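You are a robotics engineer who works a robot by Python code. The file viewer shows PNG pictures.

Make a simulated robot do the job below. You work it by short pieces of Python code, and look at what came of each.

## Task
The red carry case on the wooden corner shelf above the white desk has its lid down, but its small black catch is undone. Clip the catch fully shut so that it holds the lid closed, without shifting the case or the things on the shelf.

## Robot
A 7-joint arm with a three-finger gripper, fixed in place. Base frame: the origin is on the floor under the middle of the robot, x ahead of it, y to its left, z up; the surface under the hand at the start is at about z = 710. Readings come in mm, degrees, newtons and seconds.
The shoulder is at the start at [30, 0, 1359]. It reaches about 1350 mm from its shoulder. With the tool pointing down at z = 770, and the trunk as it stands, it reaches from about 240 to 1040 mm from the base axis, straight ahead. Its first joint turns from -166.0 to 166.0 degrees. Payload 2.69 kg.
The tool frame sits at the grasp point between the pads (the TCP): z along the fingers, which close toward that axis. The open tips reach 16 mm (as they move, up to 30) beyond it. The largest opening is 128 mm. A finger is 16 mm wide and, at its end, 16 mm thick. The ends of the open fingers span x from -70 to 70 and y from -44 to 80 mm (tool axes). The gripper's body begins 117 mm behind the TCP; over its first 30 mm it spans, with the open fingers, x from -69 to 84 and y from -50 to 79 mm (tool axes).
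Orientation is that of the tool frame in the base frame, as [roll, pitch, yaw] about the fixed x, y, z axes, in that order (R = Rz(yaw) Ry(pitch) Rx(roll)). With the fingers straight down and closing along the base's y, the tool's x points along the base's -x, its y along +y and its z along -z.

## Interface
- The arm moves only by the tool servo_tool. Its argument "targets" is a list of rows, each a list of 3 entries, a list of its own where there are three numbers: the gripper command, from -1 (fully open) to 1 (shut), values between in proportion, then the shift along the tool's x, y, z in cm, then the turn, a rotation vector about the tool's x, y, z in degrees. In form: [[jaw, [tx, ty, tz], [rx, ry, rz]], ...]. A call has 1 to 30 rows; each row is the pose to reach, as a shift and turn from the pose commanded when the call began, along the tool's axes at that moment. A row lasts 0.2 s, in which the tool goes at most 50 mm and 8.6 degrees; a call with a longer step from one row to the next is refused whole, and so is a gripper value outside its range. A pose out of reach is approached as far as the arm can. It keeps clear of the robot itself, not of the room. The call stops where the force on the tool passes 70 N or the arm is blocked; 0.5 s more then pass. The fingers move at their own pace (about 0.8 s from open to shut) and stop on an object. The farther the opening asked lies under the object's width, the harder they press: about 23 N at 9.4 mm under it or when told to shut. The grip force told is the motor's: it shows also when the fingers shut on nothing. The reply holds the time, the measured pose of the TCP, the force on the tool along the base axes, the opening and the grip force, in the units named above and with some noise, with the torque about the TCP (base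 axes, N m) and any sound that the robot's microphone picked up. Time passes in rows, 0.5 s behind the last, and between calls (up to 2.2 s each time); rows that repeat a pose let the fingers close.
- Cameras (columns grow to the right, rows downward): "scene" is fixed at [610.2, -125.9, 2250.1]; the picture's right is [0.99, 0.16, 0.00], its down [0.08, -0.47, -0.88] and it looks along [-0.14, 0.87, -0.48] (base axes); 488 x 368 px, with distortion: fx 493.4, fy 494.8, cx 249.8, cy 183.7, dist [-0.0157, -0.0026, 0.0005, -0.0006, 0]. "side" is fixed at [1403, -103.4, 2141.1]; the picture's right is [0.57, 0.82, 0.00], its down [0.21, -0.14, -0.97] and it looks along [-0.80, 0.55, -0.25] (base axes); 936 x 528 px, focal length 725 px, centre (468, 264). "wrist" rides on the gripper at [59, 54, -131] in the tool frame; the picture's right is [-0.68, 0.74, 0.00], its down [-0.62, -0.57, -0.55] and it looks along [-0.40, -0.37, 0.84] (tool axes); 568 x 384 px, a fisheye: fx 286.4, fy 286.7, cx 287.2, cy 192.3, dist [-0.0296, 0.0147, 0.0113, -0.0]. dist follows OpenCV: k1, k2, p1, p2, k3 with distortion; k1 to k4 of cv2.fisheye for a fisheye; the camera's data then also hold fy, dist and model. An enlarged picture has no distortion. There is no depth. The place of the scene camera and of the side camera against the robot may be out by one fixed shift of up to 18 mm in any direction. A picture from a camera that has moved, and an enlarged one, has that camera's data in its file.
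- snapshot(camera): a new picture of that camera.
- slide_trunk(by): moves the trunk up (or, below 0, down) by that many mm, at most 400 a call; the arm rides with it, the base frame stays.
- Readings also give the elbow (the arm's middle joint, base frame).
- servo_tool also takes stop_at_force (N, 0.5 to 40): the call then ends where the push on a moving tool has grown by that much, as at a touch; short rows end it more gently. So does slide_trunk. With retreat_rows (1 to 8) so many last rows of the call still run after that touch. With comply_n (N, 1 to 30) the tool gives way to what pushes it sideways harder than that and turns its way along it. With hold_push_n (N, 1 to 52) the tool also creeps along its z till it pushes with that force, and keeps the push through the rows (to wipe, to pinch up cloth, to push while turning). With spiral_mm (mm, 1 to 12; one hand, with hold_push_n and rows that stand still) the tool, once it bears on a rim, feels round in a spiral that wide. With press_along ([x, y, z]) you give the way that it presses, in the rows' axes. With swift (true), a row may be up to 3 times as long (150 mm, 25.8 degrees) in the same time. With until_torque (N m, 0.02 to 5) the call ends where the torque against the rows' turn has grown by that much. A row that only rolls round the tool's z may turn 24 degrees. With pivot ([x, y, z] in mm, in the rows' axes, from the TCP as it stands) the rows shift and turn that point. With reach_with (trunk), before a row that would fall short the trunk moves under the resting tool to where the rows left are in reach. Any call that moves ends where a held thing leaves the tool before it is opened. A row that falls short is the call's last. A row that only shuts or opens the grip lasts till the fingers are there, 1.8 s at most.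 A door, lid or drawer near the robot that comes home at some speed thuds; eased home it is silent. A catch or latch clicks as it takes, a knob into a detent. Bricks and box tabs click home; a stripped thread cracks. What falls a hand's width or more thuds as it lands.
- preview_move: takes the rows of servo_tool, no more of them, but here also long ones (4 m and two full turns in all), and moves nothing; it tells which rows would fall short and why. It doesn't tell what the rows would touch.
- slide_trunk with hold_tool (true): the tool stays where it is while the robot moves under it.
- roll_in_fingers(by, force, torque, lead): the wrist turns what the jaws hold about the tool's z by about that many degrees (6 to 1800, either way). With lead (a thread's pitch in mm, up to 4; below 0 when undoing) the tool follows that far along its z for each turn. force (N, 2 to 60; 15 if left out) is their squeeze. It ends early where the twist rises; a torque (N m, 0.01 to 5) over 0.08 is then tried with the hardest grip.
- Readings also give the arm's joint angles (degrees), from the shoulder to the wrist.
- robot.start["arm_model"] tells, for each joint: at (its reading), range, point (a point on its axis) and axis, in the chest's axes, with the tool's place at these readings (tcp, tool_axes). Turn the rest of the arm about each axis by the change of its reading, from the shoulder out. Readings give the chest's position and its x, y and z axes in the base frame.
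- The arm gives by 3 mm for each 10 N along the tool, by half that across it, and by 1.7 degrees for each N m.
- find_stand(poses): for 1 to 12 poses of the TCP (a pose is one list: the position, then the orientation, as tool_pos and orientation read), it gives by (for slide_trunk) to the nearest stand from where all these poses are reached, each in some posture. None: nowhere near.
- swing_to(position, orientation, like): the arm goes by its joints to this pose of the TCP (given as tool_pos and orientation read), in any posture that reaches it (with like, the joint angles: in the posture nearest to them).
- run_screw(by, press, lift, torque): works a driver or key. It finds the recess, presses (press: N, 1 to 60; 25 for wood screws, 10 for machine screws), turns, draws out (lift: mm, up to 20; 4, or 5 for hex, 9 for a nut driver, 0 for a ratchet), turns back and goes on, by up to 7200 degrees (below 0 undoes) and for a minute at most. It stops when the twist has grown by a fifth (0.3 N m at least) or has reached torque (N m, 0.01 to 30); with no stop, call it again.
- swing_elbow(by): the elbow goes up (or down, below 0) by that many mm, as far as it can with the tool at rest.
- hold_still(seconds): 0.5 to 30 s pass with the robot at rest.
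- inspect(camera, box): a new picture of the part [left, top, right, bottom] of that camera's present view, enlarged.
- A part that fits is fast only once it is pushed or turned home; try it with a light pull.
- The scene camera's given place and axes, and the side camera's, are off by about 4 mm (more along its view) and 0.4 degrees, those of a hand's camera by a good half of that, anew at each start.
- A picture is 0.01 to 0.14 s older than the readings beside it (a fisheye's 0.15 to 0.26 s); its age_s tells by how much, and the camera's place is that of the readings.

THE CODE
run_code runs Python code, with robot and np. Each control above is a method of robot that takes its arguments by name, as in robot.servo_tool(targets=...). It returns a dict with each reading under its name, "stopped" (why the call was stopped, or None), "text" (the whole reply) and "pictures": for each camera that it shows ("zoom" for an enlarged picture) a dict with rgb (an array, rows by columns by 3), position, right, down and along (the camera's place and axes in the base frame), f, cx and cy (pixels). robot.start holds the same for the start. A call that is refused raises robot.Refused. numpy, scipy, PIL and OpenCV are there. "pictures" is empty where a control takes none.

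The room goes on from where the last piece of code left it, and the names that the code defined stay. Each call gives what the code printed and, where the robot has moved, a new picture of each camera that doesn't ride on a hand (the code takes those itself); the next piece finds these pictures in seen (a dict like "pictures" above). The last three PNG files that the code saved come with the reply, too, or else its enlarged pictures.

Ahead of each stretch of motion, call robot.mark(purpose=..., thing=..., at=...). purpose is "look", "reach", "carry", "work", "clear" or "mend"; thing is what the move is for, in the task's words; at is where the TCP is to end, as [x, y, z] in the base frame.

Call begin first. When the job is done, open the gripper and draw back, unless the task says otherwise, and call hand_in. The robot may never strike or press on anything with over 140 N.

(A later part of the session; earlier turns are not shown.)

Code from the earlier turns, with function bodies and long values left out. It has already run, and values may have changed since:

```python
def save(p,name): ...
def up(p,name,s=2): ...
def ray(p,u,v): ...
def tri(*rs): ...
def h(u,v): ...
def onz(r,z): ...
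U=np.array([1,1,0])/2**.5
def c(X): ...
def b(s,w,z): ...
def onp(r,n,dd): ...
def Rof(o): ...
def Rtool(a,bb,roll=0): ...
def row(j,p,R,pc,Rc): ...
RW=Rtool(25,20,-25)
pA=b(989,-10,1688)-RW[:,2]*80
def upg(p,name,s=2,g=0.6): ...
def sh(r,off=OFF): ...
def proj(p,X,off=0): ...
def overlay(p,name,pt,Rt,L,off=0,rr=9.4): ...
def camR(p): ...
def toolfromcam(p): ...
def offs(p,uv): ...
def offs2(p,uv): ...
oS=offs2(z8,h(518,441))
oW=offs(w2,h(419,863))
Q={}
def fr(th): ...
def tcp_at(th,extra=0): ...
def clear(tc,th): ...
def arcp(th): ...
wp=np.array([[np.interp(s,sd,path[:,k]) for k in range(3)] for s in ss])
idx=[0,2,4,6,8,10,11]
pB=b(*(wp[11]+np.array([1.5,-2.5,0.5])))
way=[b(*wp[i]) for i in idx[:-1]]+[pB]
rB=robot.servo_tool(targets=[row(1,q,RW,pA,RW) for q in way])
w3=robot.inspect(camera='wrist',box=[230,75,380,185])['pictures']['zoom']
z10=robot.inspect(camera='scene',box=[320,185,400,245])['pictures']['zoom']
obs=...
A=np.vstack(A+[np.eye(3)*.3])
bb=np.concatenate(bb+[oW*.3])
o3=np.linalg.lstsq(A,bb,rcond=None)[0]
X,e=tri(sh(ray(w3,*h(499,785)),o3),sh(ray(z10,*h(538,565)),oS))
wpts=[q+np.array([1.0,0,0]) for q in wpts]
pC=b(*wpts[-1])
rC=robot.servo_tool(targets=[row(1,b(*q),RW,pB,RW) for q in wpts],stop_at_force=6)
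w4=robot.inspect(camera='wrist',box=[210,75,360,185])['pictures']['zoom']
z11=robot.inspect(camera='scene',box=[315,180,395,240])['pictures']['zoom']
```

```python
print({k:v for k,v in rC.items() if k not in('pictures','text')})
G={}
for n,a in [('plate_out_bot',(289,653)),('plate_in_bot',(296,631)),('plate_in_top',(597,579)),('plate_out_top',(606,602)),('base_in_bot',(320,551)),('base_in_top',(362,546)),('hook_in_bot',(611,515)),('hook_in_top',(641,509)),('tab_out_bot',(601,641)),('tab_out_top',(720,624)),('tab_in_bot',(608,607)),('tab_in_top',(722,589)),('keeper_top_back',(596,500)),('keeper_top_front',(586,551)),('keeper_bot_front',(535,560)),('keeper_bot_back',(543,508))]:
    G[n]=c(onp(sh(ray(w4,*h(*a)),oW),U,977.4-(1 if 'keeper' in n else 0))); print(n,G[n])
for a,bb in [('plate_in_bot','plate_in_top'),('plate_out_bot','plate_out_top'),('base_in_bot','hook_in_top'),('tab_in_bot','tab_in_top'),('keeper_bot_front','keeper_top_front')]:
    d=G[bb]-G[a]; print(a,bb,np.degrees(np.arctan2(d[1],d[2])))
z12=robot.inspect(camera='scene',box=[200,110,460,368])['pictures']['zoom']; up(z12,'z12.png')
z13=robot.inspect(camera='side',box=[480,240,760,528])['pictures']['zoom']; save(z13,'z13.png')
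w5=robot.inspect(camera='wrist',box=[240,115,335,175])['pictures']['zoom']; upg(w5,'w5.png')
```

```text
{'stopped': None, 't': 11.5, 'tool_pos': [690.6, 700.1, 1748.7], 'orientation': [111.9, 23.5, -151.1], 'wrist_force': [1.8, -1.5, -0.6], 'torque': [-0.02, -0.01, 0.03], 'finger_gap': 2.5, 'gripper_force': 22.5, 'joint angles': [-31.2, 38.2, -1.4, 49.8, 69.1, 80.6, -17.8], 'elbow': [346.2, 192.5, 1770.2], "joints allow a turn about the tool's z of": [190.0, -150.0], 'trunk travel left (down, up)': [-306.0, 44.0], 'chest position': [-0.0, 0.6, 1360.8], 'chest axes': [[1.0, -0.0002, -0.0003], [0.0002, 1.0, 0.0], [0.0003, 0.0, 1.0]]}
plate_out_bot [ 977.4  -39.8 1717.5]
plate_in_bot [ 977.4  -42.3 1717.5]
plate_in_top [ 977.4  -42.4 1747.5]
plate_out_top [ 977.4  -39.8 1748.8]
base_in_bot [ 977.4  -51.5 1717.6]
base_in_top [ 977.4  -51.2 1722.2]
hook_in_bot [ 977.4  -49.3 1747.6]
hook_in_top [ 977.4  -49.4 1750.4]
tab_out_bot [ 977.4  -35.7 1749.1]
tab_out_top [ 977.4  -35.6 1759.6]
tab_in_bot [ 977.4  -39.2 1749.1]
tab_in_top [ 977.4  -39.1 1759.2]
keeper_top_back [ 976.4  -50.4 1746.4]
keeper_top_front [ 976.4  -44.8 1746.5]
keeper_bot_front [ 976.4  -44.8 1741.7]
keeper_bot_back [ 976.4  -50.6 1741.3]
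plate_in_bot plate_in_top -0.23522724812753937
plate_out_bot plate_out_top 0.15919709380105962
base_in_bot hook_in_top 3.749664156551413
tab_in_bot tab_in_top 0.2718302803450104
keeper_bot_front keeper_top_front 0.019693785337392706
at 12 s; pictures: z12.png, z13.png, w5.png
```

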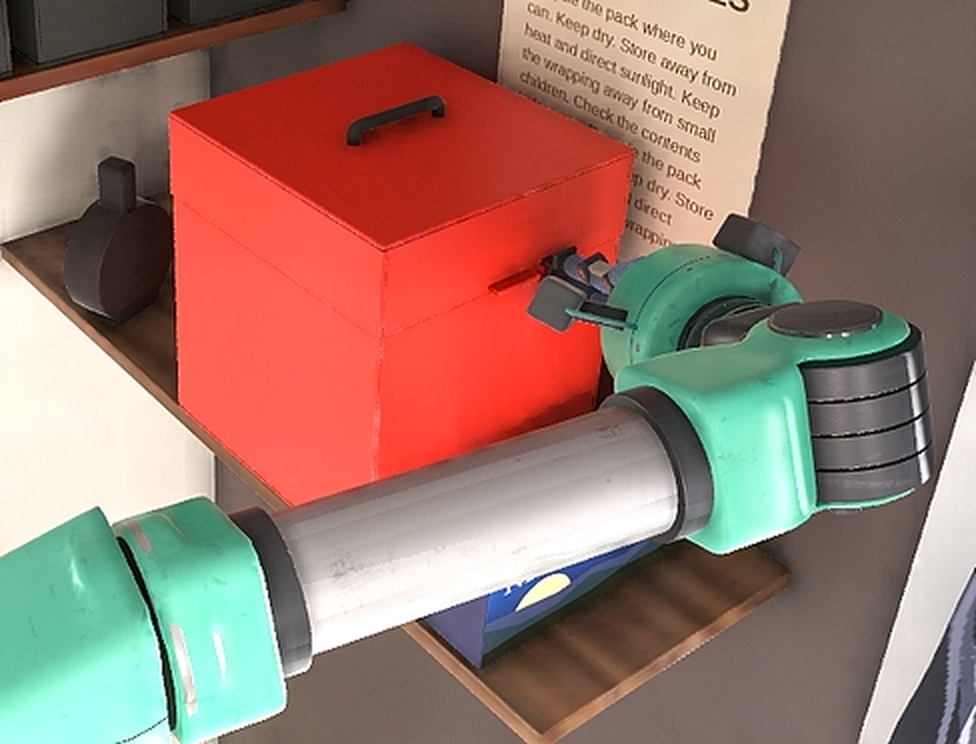

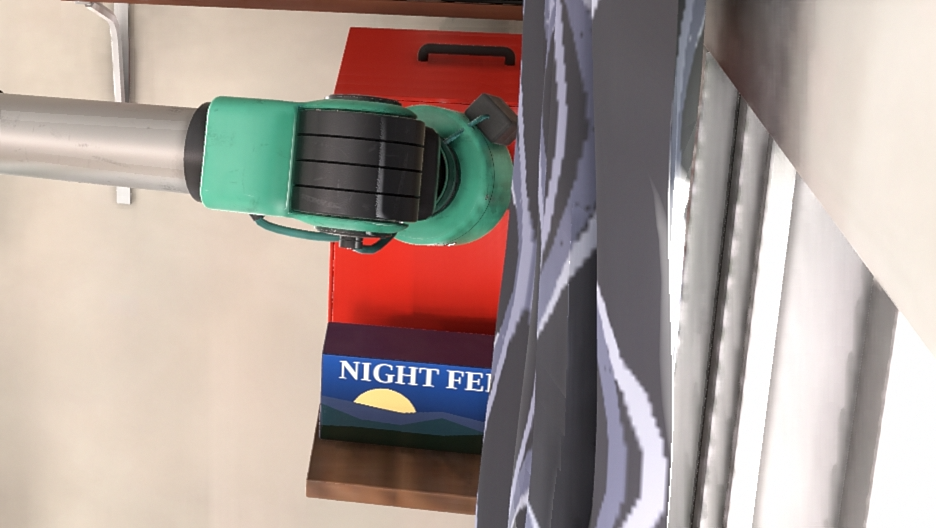

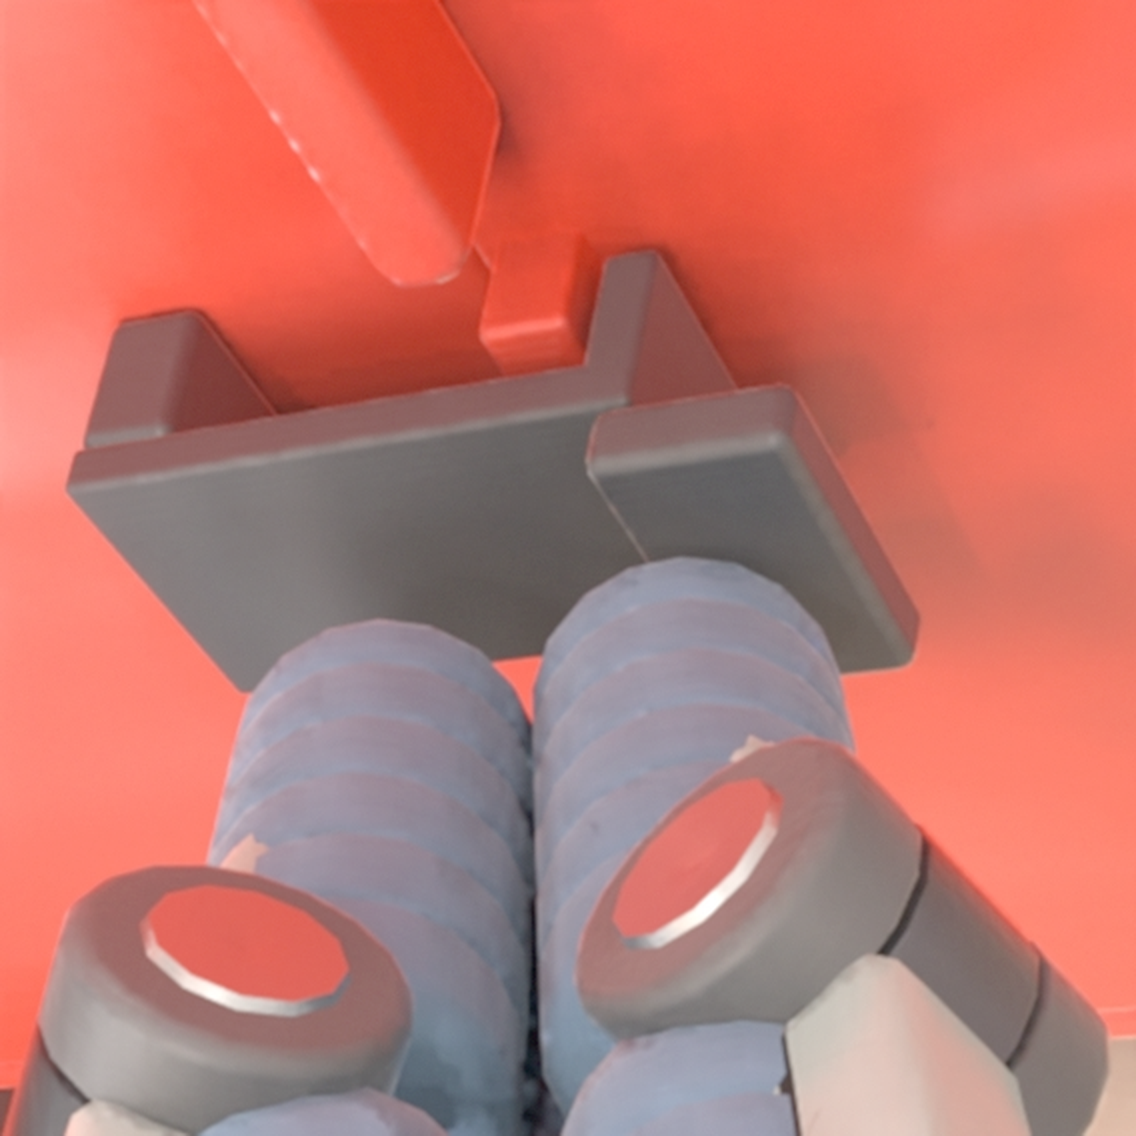

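```python
q0=c(pC); q3=np.array([925,105,1745.]); q1=q0+np.array([-8,45,0]); q2=q3+np.array([28,-25,0])
pD=b(*q3); n=10; rowsD=[]
for i in range(1,n+1):
    t=(1-np.cos(np.pi*i/n))/2
    q=(1-t)**3*q0+3*(1-t)**2*t*q1+3*(1-t)*t*t*q2+t**3*q3
    j=1 if i<=4 else max(-1,1-2*(i-4)/4)
    rowsD.append(row(j,b(*q),RW,pC,RW))
robot.mark(purpose='clear',thing='small black catch of the red carry case',at=[float(v) for v in pD])
rD=robot.servo_tool(targets=rowsD); print(rD['text'])
z14=robot.inspect(camera='scene',box=[315,180,395,240])['pictures']['zoom']; up(z14,'z14.png')
z15=robot.inspect(camera='scene',box=[200,110,460,368])['pictures']['zoom']; up(z15,'z15.png')
w6=robot.snapshot(camera='wrist')['pictures']['wrist']; up(w6,'w6.png')
```

```text
t: 13.9
tool_pos: [726.5, 580.3, 1743.9]
orientation: [111.7, 23.5, -151.2]
wrist_force: [-0.3, -0.5, -0.1]
torque: [0.03, 0.04, 0.0]
finger_gap: 127.5
gripper_force: 0.2
joint angles: [-22.9, 33.5, 0.8, 55.4, 70.2, 87.2, -23.8]
elbow: [347.2, 135.3, 1792.9]
joints allow a turn about the tool's z of: [190.0, -150.0]
trunk travel left (down, up): [-306.0, 44.0]
chest position: [-0.2, 0.8, 1360.7]
chest axes: [[1.0, -0.0002, -0.0001], [0.0002, 1.0, -0.0001], [0.0001, 0.0001, 1.0]]
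at 14 s; pictures: scene, side, z14.png, z15.png, w6.png
```

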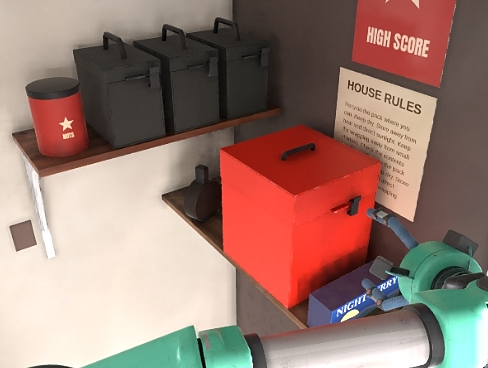

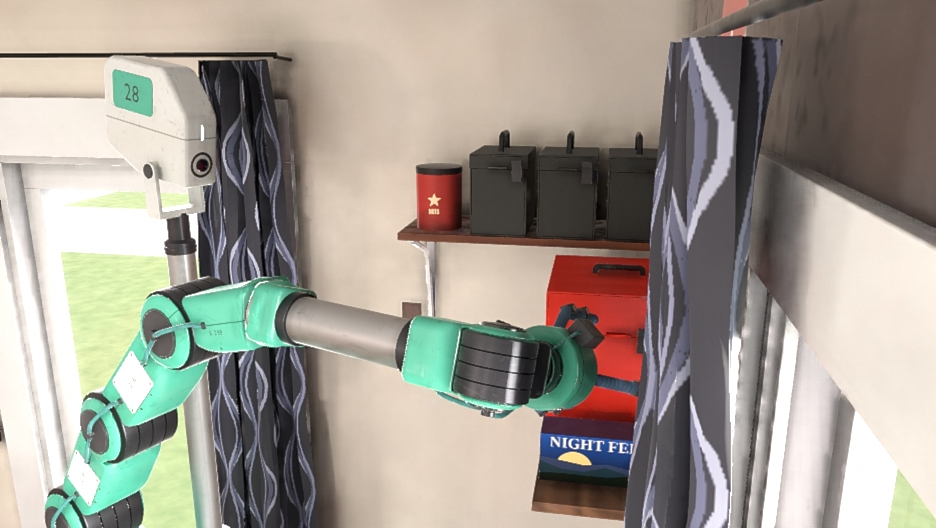

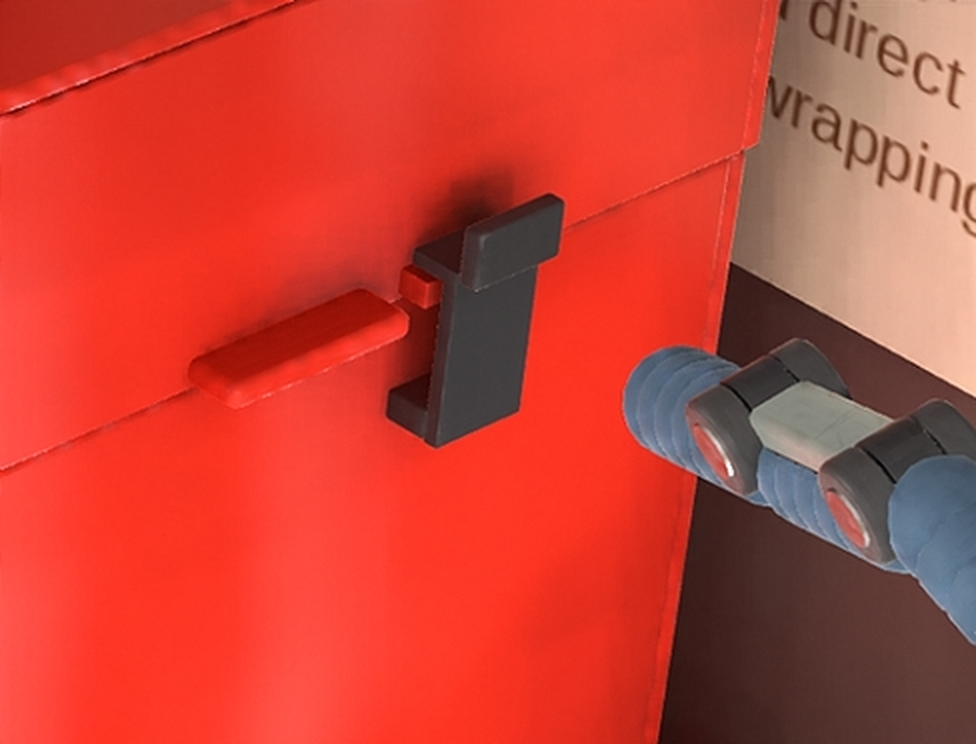

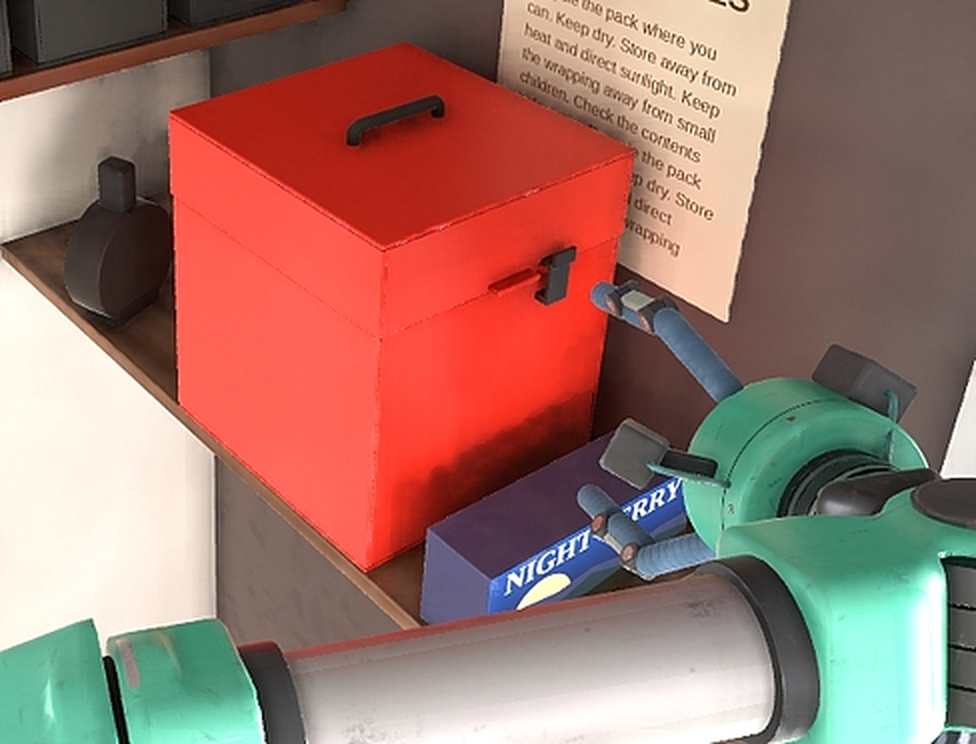

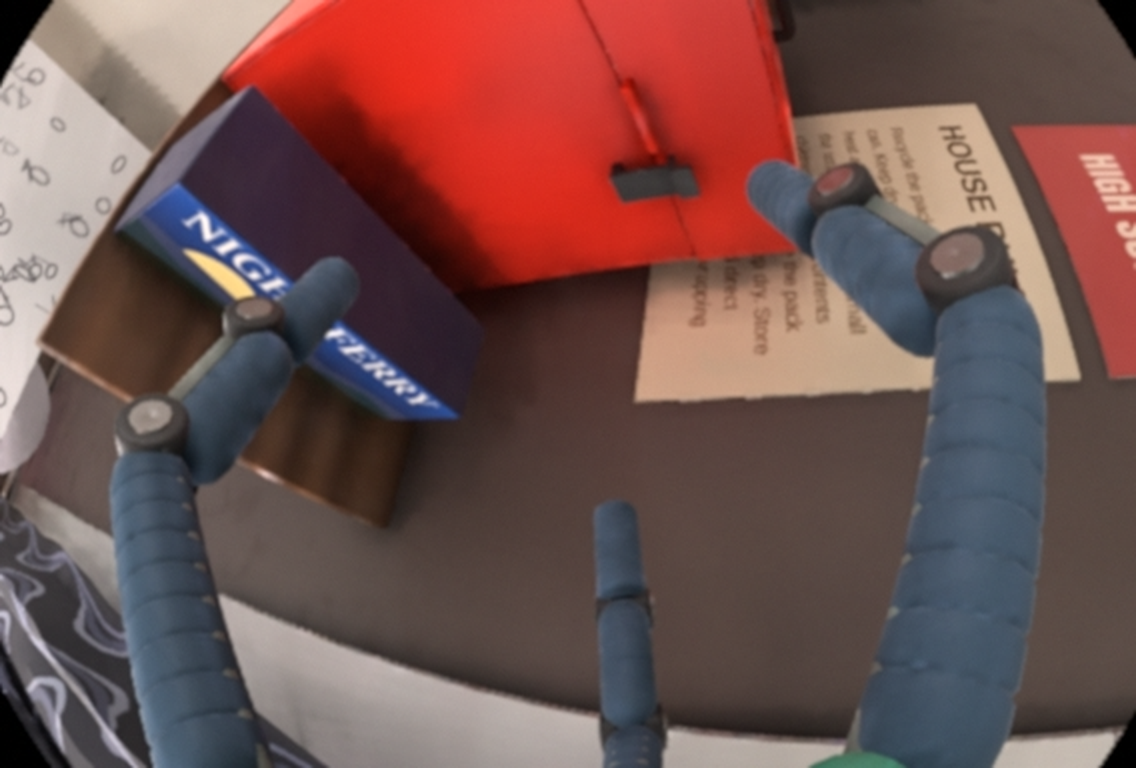

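Request:
hand_in()

```text
Handed in.
```

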